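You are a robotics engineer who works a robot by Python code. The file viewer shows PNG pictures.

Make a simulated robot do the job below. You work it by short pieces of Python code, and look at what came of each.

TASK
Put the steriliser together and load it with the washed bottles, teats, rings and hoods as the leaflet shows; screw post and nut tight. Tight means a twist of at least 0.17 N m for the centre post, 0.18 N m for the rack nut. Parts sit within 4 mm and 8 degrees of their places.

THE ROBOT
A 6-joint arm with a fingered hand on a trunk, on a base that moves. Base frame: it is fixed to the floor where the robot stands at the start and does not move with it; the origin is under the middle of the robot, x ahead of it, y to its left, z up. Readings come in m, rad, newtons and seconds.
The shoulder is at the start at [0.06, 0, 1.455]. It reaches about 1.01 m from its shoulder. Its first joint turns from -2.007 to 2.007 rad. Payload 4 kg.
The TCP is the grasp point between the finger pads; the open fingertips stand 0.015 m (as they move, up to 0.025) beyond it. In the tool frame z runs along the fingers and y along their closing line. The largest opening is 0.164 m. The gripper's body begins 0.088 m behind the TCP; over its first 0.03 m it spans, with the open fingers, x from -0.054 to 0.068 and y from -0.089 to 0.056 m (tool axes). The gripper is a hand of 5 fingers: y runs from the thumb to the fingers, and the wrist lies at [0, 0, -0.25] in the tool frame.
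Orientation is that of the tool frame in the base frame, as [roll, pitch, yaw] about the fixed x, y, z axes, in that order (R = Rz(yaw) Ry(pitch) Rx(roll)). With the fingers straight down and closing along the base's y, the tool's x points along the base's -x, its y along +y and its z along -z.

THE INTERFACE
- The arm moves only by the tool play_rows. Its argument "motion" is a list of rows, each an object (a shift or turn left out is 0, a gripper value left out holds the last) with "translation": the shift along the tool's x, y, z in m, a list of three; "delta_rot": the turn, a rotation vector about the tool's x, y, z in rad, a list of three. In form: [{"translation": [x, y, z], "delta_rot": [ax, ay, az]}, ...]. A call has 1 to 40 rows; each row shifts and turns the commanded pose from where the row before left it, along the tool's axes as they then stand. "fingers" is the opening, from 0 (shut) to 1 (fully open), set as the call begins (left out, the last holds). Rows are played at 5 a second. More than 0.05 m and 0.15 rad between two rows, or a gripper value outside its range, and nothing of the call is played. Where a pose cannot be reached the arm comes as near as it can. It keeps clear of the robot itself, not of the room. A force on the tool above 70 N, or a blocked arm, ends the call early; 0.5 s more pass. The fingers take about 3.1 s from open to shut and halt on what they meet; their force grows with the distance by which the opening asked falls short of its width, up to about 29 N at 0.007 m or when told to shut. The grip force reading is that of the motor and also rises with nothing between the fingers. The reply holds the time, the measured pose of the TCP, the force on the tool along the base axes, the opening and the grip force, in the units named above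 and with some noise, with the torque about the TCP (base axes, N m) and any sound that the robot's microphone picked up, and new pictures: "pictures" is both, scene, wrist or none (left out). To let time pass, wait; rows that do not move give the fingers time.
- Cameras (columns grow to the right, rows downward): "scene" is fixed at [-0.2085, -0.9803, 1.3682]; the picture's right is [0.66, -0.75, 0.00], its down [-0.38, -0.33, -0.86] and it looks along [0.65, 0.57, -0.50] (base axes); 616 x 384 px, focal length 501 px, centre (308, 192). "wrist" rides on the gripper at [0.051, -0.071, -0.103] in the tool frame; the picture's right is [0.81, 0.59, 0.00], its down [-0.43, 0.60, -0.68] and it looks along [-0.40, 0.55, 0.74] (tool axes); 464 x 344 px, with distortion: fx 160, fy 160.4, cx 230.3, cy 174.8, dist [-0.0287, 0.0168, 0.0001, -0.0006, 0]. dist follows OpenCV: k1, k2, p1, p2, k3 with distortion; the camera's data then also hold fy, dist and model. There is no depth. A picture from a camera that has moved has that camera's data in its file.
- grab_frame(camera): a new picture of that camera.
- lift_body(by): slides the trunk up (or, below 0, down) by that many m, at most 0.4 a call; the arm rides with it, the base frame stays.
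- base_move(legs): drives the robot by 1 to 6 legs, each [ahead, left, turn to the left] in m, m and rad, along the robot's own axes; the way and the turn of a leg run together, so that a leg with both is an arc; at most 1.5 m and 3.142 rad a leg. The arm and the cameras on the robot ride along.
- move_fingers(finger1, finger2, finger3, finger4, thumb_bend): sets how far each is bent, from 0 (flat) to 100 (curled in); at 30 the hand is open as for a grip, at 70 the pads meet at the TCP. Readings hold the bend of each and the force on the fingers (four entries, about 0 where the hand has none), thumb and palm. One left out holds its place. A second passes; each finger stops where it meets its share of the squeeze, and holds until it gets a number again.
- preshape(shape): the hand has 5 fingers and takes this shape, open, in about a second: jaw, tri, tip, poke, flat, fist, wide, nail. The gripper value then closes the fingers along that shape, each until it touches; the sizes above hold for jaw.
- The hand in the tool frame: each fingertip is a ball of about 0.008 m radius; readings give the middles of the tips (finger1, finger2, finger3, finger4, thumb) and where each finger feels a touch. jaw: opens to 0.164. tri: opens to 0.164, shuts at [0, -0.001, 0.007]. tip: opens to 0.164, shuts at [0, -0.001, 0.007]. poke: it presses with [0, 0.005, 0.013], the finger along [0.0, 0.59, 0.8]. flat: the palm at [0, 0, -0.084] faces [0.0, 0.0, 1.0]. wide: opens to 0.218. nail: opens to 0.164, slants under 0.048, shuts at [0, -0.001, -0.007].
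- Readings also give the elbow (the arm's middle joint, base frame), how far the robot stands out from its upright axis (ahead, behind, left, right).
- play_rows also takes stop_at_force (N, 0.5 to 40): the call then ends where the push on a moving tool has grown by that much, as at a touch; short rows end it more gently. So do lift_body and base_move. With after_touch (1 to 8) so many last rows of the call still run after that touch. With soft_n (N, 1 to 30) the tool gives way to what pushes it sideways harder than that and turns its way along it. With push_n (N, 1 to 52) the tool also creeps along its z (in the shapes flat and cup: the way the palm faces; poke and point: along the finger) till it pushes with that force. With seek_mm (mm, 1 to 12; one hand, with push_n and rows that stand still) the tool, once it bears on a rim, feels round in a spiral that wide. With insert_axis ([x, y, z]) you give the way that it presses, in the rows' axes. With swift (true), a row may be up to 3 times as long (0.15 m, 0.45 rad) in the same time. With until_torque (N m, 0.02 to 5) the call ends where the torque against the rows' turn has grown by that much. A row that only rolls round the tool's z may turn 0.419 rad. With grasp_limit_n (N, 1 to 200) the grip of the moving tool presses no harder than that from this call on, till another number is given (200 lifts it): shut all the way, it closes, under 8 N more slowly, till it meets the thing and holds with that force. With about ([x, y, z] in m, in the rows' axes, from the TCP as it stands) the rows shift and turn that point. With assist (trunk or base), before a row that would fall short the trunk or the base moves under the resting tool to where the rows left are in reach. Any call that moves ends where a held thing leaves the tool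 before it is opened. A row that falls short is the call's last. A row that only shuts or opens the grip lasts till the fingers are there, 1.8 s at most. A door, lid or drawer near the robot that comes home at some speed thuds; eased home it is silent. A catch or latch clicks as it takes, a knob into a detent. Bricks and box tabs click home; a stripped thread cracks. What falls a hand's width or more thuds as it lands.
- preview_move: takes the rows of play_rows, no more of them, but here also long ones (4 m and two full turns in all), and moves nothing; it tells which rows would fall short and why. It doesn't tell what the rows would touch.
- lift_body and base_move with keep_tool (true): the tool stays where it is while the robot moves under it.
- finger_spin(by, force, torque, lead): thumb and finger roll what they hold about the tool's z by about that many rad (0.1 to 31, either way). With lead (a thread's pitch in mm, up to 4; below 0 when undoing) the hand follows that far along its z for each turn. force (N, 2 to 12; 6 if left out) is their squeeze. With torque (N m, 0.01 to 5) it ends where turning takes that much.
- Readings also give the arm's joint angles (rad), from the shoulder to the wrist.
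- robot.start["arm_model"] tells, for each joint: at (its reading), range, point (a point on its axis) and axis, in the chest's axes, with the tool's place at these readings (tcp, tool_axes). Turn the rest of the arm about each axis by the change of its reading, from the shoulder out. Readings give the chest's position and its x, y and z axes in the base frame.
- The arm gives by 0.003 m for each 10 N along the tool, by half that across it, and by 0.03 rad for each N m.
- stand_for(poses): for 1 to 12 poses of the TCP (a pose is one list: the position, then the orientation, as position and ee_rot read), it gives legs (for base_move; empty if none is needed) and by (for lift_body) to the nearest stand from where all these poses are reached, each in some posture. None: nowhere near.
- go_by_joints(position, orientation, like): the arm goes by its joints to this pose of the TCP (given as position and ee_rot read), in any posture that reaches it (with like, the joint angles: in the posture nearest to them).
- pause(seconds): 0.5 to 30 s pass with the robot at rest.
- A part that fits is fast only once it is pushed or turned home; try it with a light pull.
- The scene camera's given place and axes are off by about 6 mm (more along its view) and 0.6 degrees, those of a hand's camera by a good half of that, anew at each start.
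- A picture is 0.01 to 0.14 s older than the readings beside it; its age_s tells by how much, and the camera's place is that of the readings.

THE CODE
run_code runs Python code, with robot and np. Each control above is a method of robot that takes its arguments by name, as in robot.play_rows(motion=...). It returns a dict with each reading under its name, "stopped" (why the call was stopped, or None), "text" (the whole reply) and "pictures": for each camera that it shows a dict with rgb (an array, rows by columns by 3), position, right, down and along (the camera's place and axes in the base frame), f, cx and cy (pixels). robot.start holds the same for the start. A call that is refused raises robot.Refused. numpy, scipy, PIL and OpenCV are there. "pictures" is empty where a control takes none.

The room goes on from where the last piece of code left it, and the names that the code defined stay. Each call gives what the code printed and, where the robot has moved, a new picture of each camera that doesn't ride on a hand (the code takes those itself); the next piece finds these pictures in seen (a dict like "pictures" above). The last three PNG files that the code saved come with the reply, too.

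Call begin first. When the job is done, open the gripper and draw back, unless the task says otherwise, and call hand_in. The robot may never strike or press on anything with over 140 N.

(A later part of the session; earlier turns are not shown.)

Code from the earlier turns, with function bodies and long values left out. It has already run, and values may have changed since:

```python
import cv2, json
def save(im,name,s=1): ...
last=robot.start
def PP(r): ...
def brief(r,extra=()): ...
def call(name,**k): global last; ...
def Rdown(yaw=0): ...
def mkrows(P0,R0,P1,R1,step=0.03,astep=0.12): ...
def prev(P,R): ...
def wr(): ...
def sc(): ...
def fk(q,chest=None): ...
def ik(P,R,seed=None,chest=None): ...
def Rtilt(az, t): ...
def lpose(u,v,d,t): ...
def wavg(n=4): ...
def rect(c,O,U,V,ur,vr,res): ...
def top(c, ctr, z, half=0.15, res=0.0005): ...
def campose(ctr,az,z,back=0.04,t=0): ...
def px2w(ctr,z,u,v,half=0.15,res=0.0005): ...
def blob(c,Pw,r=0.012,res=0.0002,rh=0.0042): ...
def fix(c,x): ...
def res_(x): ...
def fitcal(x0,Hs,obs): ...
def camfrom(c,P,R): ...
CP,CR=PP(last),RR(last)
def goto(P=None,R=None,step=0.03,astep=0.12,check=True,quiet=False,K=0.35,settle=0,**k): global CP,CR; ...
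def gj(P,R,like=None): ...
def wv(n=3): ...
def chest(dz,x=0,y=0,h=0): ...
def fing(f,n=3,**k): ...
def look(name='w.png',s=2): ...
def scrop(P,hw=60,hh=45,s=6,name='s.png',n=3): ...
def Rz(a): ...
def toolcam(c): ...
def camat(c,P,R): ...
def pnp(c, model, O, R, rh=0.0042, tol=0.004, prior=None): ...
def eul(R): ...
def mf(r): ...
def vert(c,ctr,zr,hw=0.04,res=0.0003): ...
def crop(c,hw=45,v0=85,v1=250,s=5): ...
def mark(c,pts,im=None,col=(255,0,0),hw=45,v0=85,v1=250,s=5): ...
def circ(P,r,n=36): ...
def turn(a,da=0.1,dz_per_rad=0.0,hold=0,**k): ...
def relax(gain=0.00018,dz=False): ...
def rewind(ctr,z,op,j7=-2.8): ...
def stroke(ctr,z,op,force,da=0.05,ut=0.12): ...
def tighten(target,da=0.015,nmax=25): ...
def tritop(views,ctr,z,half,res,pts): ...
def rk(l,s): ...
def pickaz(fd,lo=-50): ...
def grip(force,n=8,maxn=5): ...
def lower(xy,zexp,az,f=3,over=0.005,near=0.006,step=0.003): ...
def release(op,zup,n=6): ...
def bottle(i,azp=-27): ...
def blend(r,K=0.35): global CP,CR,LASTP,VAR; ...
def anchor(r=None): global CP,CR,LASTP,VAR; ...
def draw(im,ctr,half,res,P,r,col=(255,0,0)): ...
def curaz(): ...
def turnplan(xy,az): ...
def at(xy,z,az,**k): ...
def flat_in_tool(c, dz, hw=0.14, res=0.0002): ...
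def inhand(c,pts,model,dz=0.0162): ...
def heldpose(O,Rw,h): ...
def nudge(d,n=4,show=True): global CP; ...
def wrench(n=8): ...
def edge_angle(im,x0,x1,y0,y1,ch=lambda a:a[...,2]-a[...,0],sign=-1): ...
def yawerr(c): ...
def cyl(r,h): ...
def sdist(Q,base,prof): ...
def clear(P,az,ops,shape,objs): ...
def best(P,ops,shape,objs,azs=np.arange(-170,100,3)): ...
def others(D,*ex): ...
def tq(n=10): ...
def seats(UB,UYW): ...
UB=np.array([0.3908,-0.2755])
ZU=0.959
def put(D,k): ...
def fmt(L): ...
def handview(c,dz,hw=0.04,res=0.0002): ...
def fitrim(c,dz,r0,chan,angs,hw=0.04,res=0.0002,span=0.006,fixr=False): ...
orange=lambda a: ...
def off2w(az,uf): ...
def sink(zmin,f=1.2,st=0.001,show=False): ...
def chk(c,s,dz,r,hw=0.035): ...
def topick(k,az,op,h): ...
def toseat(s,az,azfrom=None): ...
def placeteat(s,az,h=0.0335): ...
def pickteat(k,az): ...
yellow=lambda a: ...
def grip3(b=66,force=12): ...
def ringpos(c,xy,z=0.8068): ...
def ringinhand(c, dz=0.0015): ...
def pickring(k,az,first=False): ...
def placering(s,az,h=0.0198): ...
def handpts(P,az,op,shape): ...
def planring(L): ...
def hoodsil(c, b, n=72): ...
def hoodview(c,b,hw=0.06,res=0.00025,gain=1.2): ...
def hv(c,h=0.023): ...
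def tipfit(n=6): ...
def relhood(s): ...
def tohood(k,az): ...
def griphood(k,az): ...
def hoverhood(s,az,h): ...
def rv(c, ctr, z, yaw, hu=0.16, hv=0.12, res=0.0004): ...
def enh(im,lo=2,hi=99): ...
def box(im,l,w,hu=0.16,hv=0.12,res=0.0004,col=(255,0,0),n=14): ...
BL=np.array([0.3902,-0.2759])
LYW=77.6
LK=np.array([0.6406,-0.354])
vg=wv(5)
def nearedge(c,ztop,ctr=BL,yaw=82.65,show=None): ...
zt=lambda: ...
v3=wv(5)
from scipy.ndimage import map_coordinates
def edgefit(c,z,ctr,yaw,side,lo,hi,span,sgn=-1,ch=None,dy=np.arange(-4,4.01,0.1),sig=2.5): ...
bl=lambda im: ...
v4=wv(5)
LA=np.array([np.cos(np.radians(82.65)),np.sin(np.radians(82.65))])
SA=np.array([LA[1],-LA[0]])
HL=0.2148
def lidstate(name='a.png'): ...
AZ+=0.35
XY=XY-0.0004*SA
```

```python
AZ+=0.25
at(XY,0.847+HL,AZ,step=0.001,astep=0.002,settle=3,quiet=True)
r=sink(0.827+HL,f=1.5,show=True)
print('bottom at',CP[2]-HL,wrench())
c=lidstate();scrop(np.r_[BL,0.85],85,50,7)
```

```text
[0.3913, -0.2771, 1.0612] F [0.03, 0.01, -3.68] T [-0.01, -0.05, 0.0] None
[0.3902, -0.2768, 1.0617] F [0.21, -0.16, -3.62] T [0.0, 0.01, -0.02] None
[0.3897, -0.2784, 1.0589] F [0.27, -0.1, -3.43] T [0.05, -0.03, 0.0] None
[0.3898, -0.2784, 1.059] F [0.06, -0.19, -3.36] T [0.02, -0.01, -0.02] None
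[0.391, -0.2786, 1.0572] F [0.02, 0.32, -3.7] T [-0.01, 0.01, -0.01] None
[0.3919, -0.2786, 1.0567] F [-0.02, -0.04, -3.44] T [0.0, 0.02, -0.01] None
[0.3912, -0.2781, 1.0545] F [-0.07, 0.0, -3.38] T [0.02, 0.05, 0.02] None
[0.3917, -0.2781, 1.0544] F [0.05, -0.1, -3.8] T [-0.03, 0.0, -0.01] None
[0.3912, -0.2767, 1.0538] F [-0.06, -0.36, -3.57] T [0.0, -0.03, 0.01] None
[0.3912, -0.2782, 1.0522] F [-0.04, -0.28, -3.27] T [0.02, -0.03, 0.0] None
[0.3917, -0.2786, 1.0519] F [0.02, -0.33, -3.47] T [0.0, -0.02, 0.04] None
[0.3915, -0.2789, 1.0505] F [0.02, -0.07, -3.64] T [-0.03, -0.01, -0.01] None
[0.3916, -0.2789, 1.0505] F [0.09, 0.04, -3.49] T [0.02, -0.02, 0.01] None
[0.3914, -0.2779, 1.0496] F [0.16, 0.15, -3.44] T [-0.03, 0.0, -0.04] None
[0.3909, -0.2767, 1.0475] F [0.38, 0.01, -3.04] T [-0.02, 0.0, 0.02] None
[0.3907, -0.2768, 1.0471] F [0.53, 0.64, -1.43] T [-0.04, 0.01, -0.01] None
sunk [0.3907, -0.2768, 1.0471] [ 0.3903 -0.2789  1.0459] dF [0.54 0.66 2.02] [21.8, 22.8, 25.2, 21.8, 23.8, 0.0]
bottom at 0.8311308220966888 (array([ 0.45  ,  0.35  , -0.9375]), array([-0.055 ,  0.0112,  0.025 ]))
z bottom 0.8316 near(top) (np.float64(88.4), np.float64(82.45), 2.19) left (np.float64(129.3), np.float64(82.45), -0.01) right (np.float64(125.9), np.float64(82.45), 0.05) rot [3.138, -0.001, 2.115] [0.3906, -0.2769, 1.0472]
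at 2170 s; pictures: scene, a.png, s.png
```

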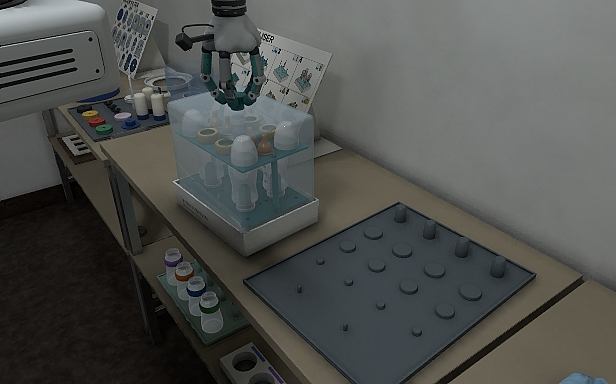

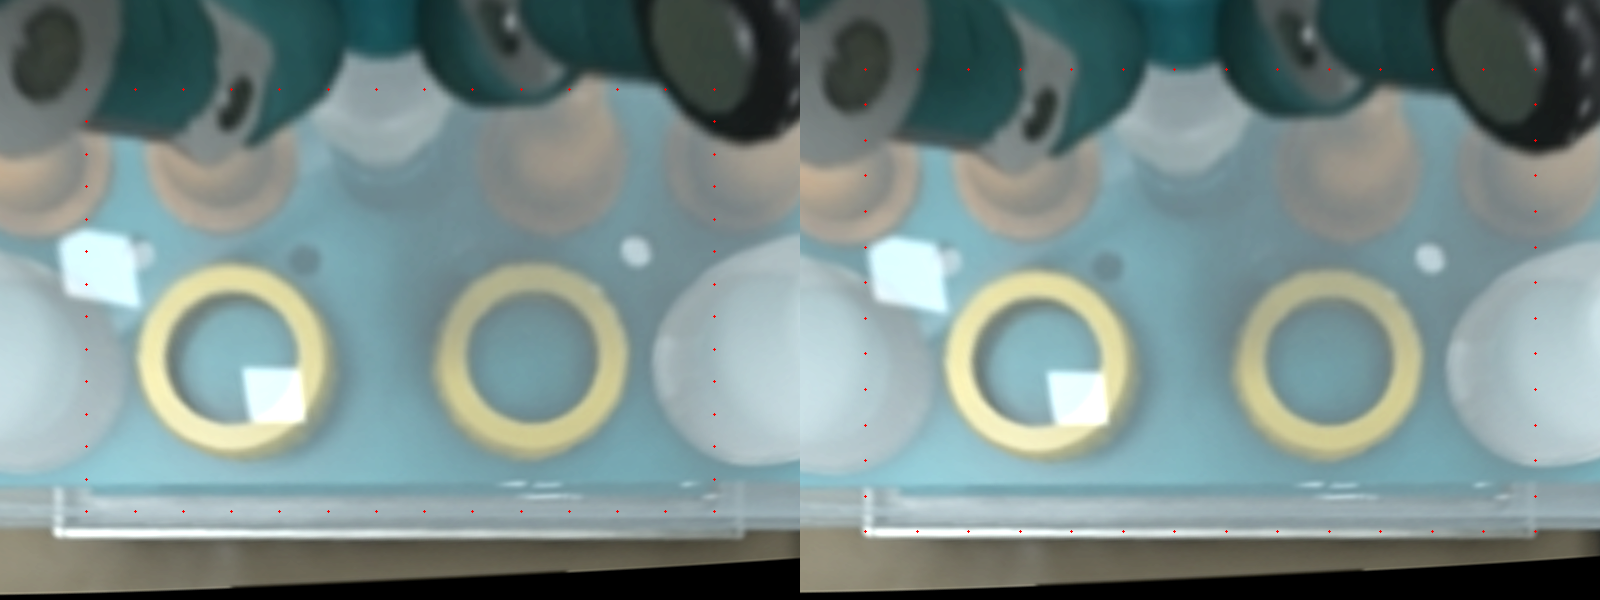

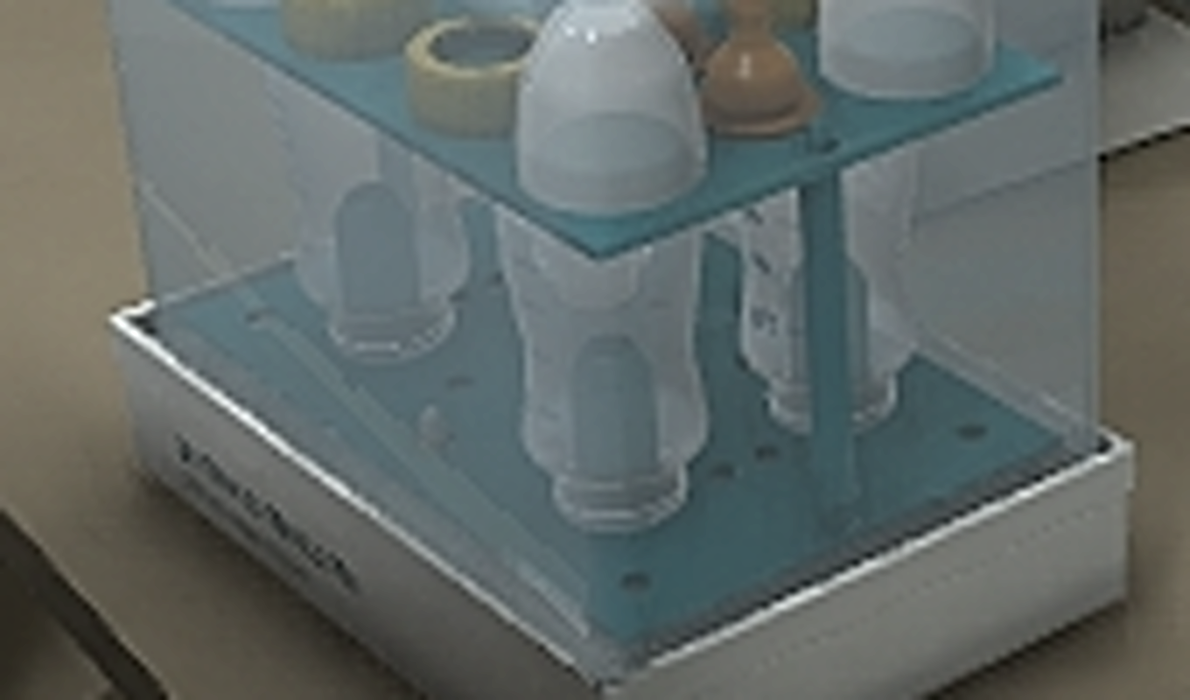

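```python
r=nudge([0,0,-0.001],5,True)
release(0.33,1.10,n=8)
call('preshape',shape='wide')
VF=[]
for az,zc,back in ((-7.35,1.24,0.12),(82.65,1.24,0.16),(-97.35,1.24,0.16)):
    P,R=campose(BL,az,zc,back)
    at(P[:2],P[2],az,settle=3,quiet=True,step=0.02);VF.append(wv(5))
ims=[draw(np.clip(top(v,BL,0.998+0.045,0.04,0.0002)*1.2,0,255).astype(np.uint8),BL,0.04,0.0002,BL,0.0185) for v in VF]
save(np.hstack(ims),'w.png')
ims=[box(enh(rv(v,BL,0.84,82.65,0.16,0.12,0.0004),1,99.8),0.268,0.185) for v in VF]+[box(enh(rv(VF[0],BL,1.014,82.65),1,99.8),0.259,0.175)]
save(np.vstack([np.hstack(ims[:2]),np.hstack(ims[2:])]),'a.png')
scrop(np.r_[BL,0.92],95,100,5)
```

```text
[0.3906, -0.2769, 1.0472] F [0.52, 0.37, -1.01] T [-0.03, 0.03, 0.01] None
open 0.0569 [0.0, 0.0, 0.0, 0.0, 0.0, 0.0] [0.1, -0.8, -0.1]
at 2190 s; pictures: scene, w.png, a.png, s.png
```

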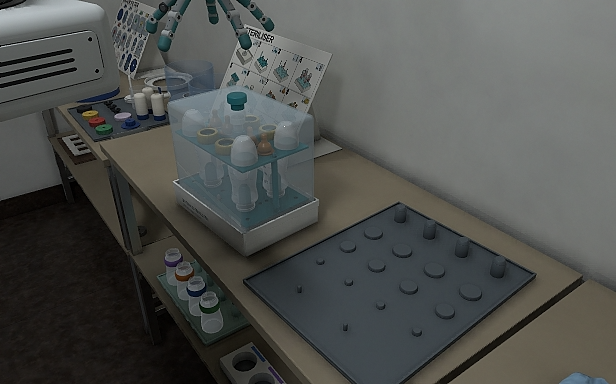

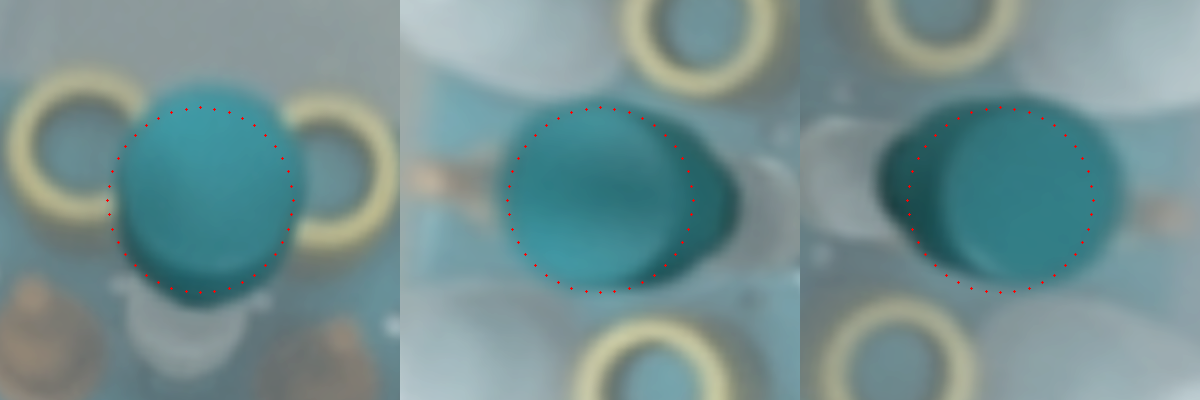

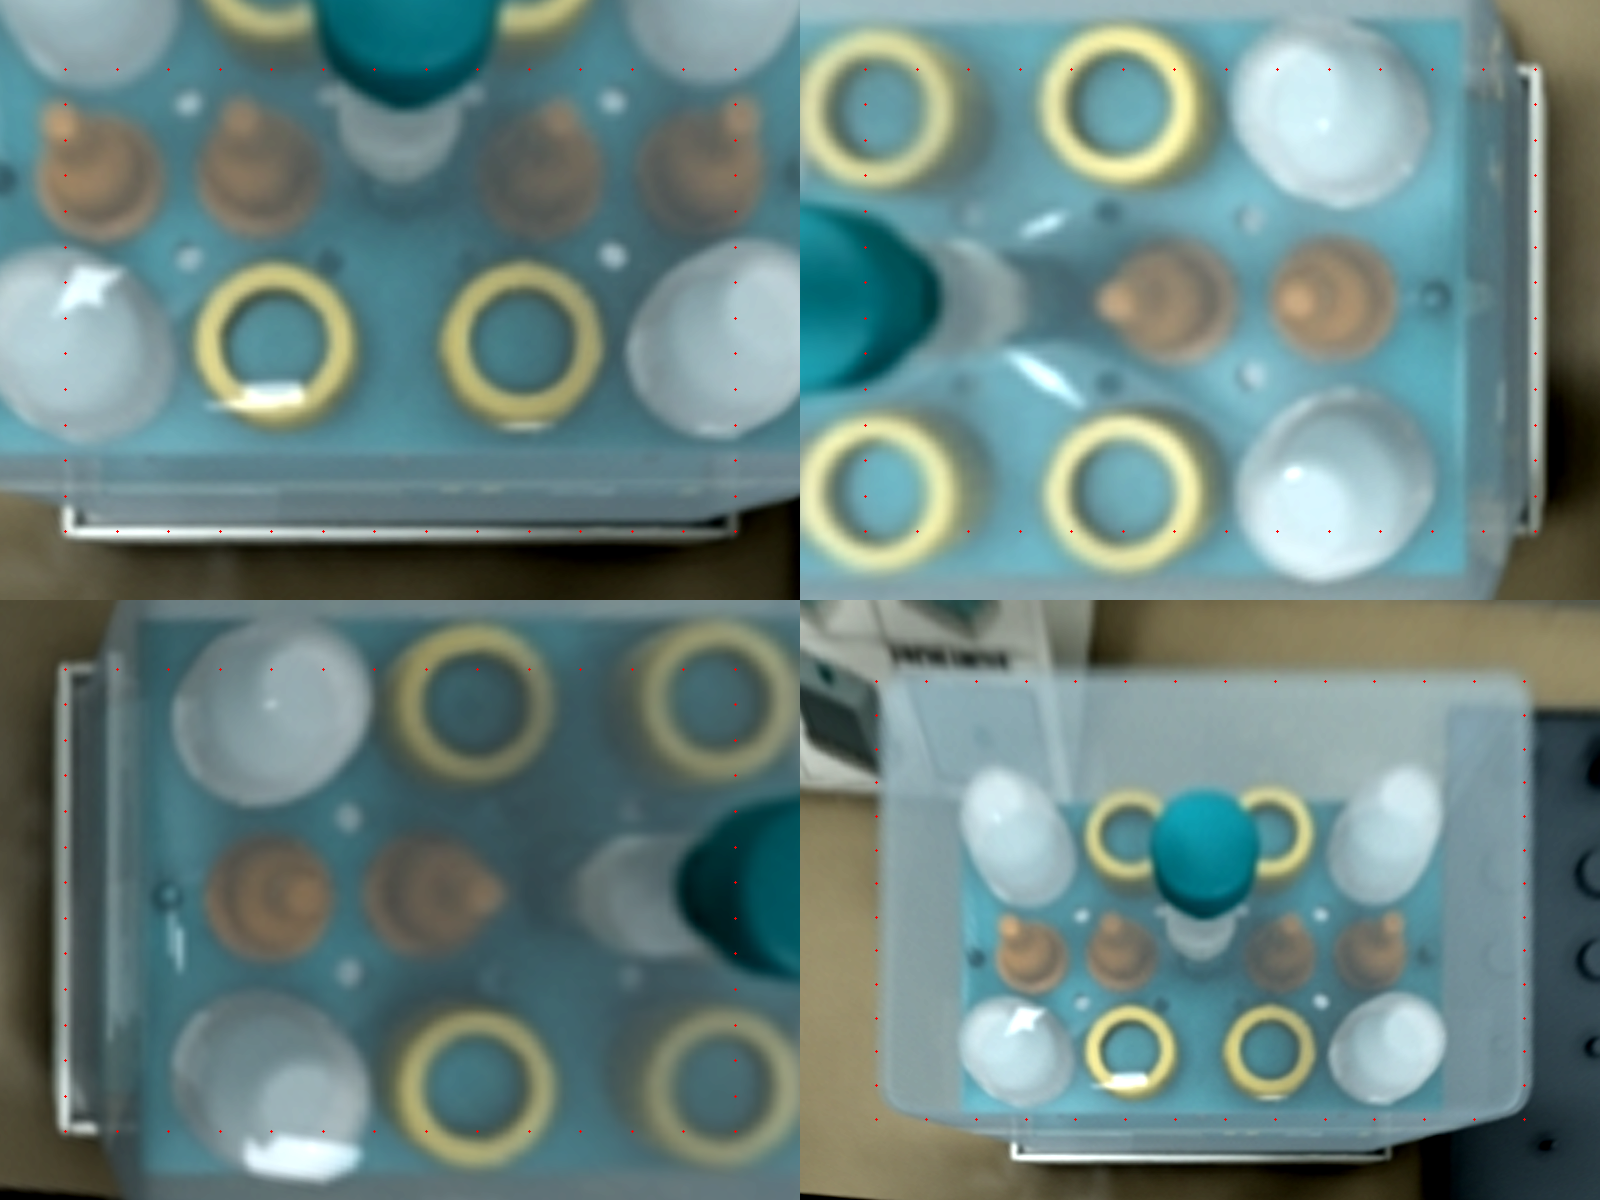

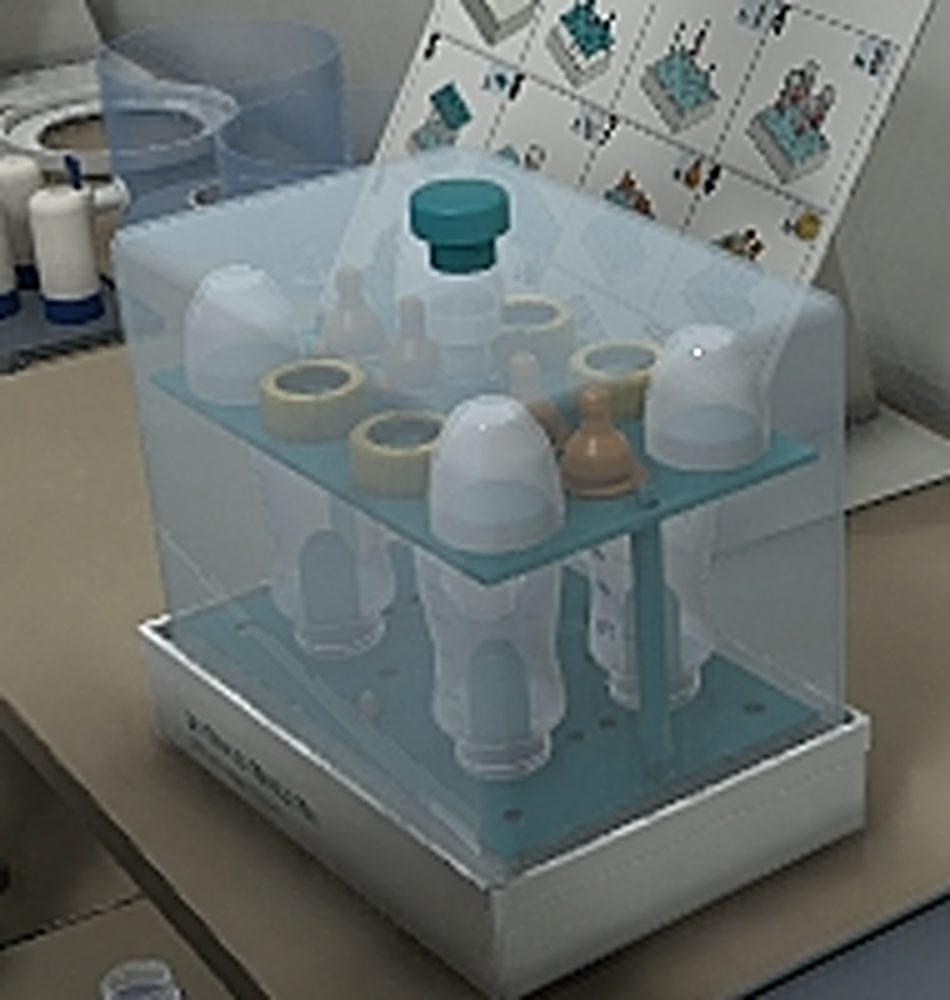

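```python
def wallviews():
    V={}
    for nm,az,d,dirv in (('far',-183,0.100,SA),('left',-97.35,0.142,LA),('near',-7.35,0.100,-SA),('right',82.65,0.142,-LA)):
        P,R=campose(BL+d*dirv,az,1.20,0.0)
        at(P[:2],P[2],az,settle=3,quiet=True,step=0.02);V[nm]=wv(8)
    return V
def wallstrip(c,nm,z=0.84,res=0.0001):
    n={'far':SA,'near':-SA,'left':LA,'right':-LA}[nm];t=np.array([n[1],-n[0]])
    d0=0.0925 if nm in('far','near') else 0.134;hw=0.15 if nm in('far','near') else 0.11
    return rect(c,np.r_[BL+n*d0,z],np.r_[t,0],np.r_[n,0],(-hw,hw),(-0.02,0.012),res)
def showwalls(V,name='a.png'):
    rows=[]
    for nm in ('far','near','left','right'):
        im=wallstrip(V[nm],nm);m=im.shape[1]//2
        p_=im[:,m-600:m+600].astype(float).mean(1)
        im=cv2.resize(enh(im,1,99.5),(1000,320),interpolation=cv2.INTER_AREA)
        pl=np.full((320,400,3),255,np.uint8)
        for k,col in enumerate(((255,0,0),(0,160,0),(0,0,255))):
            cv2.polylines(pl,[np.c_[p_[:320,k]*1.6,np.arange(320)].astype(np.int32)],False,col,1)
        for y in range(0,320,10): cv2.line(pl,(390 if y%50!=20 else 370,y),(400,y),(0,0,0),1)
        cv2.putText(pl,nm,(300,20),0,0.6,(0,0,0),1);cv2.line(pl,(0,120),(400,120),(180,180,180),1)
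        rows.append(np.hstack([im,pl]))
    save(np.vstack(rows),name)
VW=wallviews();showwalls(VW)
ims=[draw(np.clip(top(VW[k],BL,1.047,0.04,0.0002)*1.2,0,255).astype(np.uint8),BL,0.04,0.0002,BL,0.0185) for k in ('far','near','left','right')]
save(np.hstack(ims),'w.png')
```

```text
at 2204 s; pictures: scene, a.png, w.png
```

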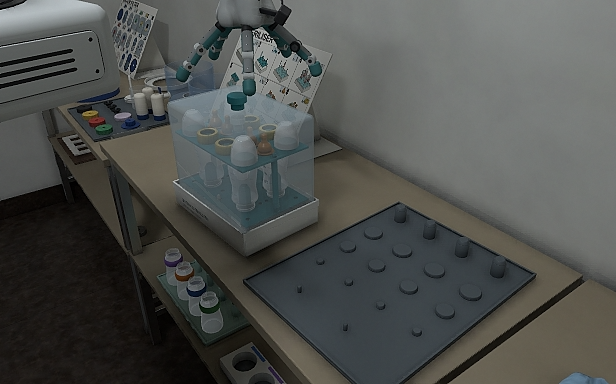

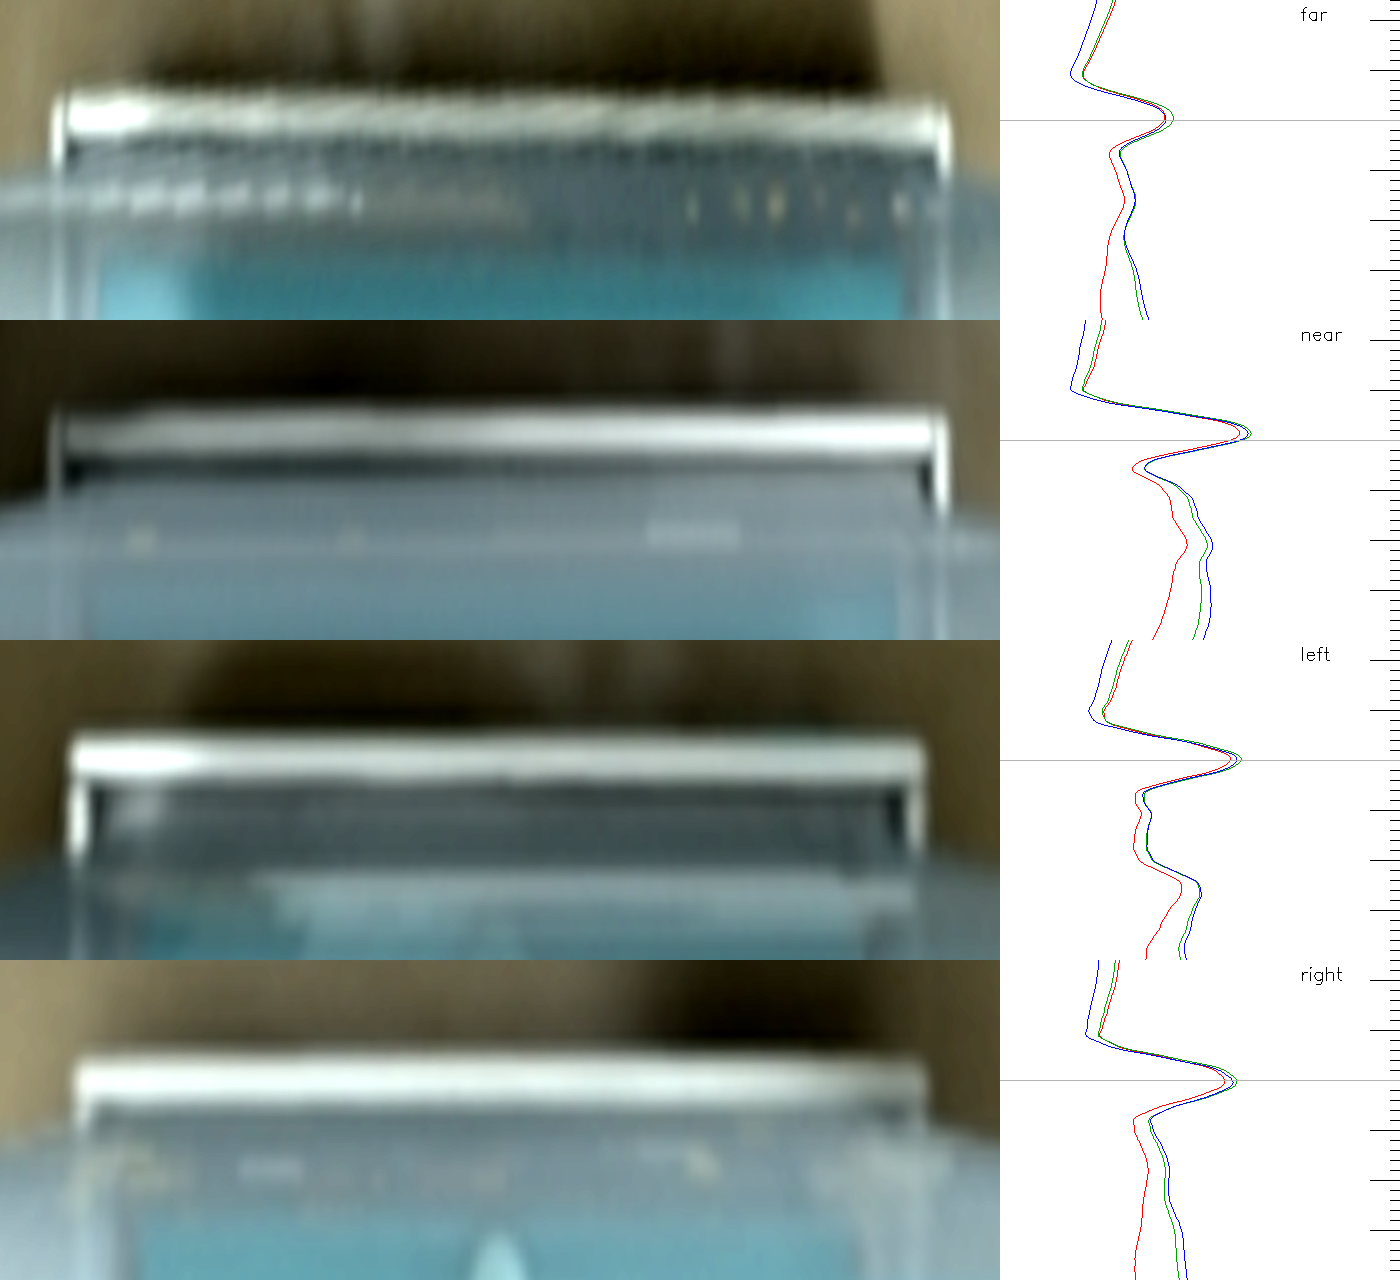

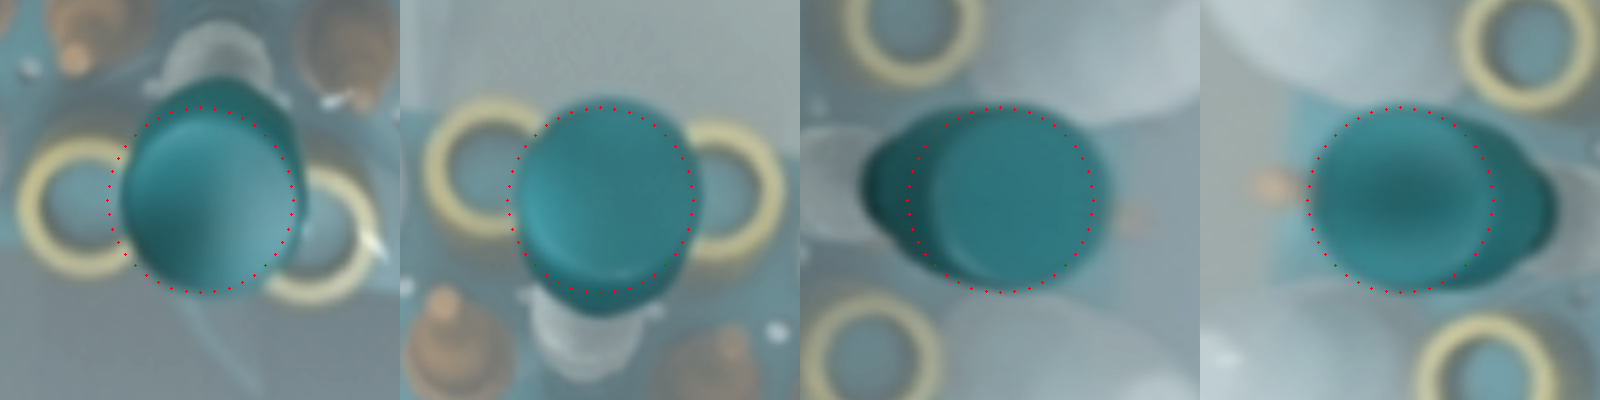

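```python
goto([CP[0],CP[1],1.20],step=0.02,quiet=True)
call('preshape',shape='jaw');fing(1.0,4)
at((0.27,-0.58),1.22,20,step=0.02,settle=3)
r=call('pause',seconds=3);print(r['finger forces'],r['wrist_force'],r['opening'])
scrop(np.r_[BL,0.92],95,100,5)
```

```text
t 2211.4 stop None pos [0.2707, -0.5796, 1.2185] rot [3.14, -0.003, 2.548] F [0.1, -0.7, -0.5] T [-0.03, 0.0, 0.01] op 0.1638 gf 0.2
[0.0, 0.0, 0.0, 0.0, 0.0, 0.0] [0.3, 0.3, 0.7] 0.1638
at 2214 s; pictures: scene, s.png
```

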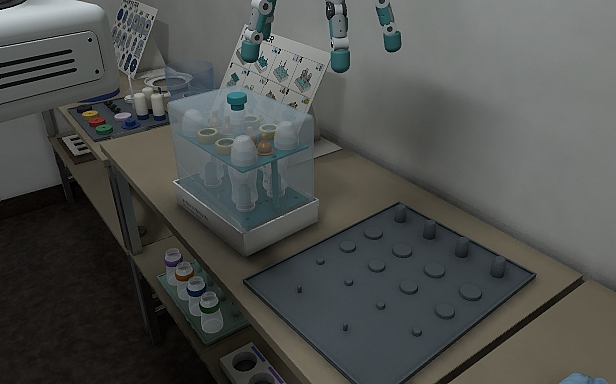

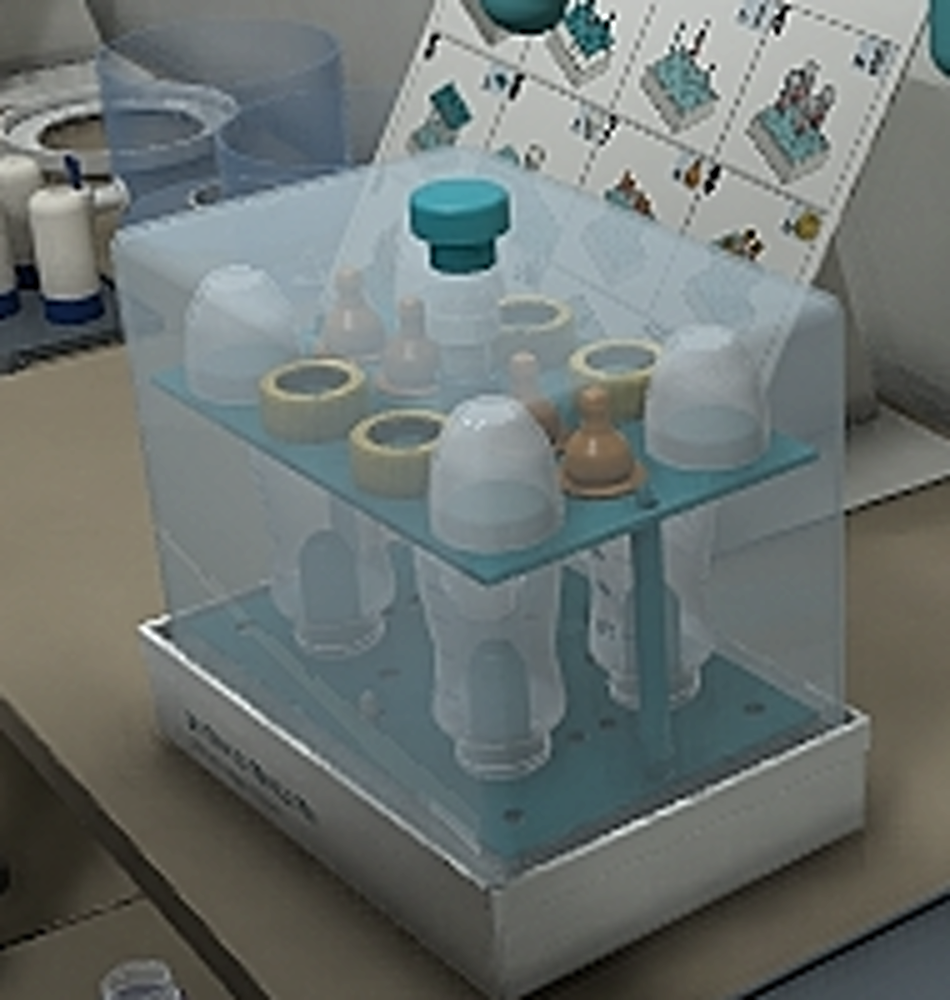

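Request:
hand_in()

```text
Handed in.
```

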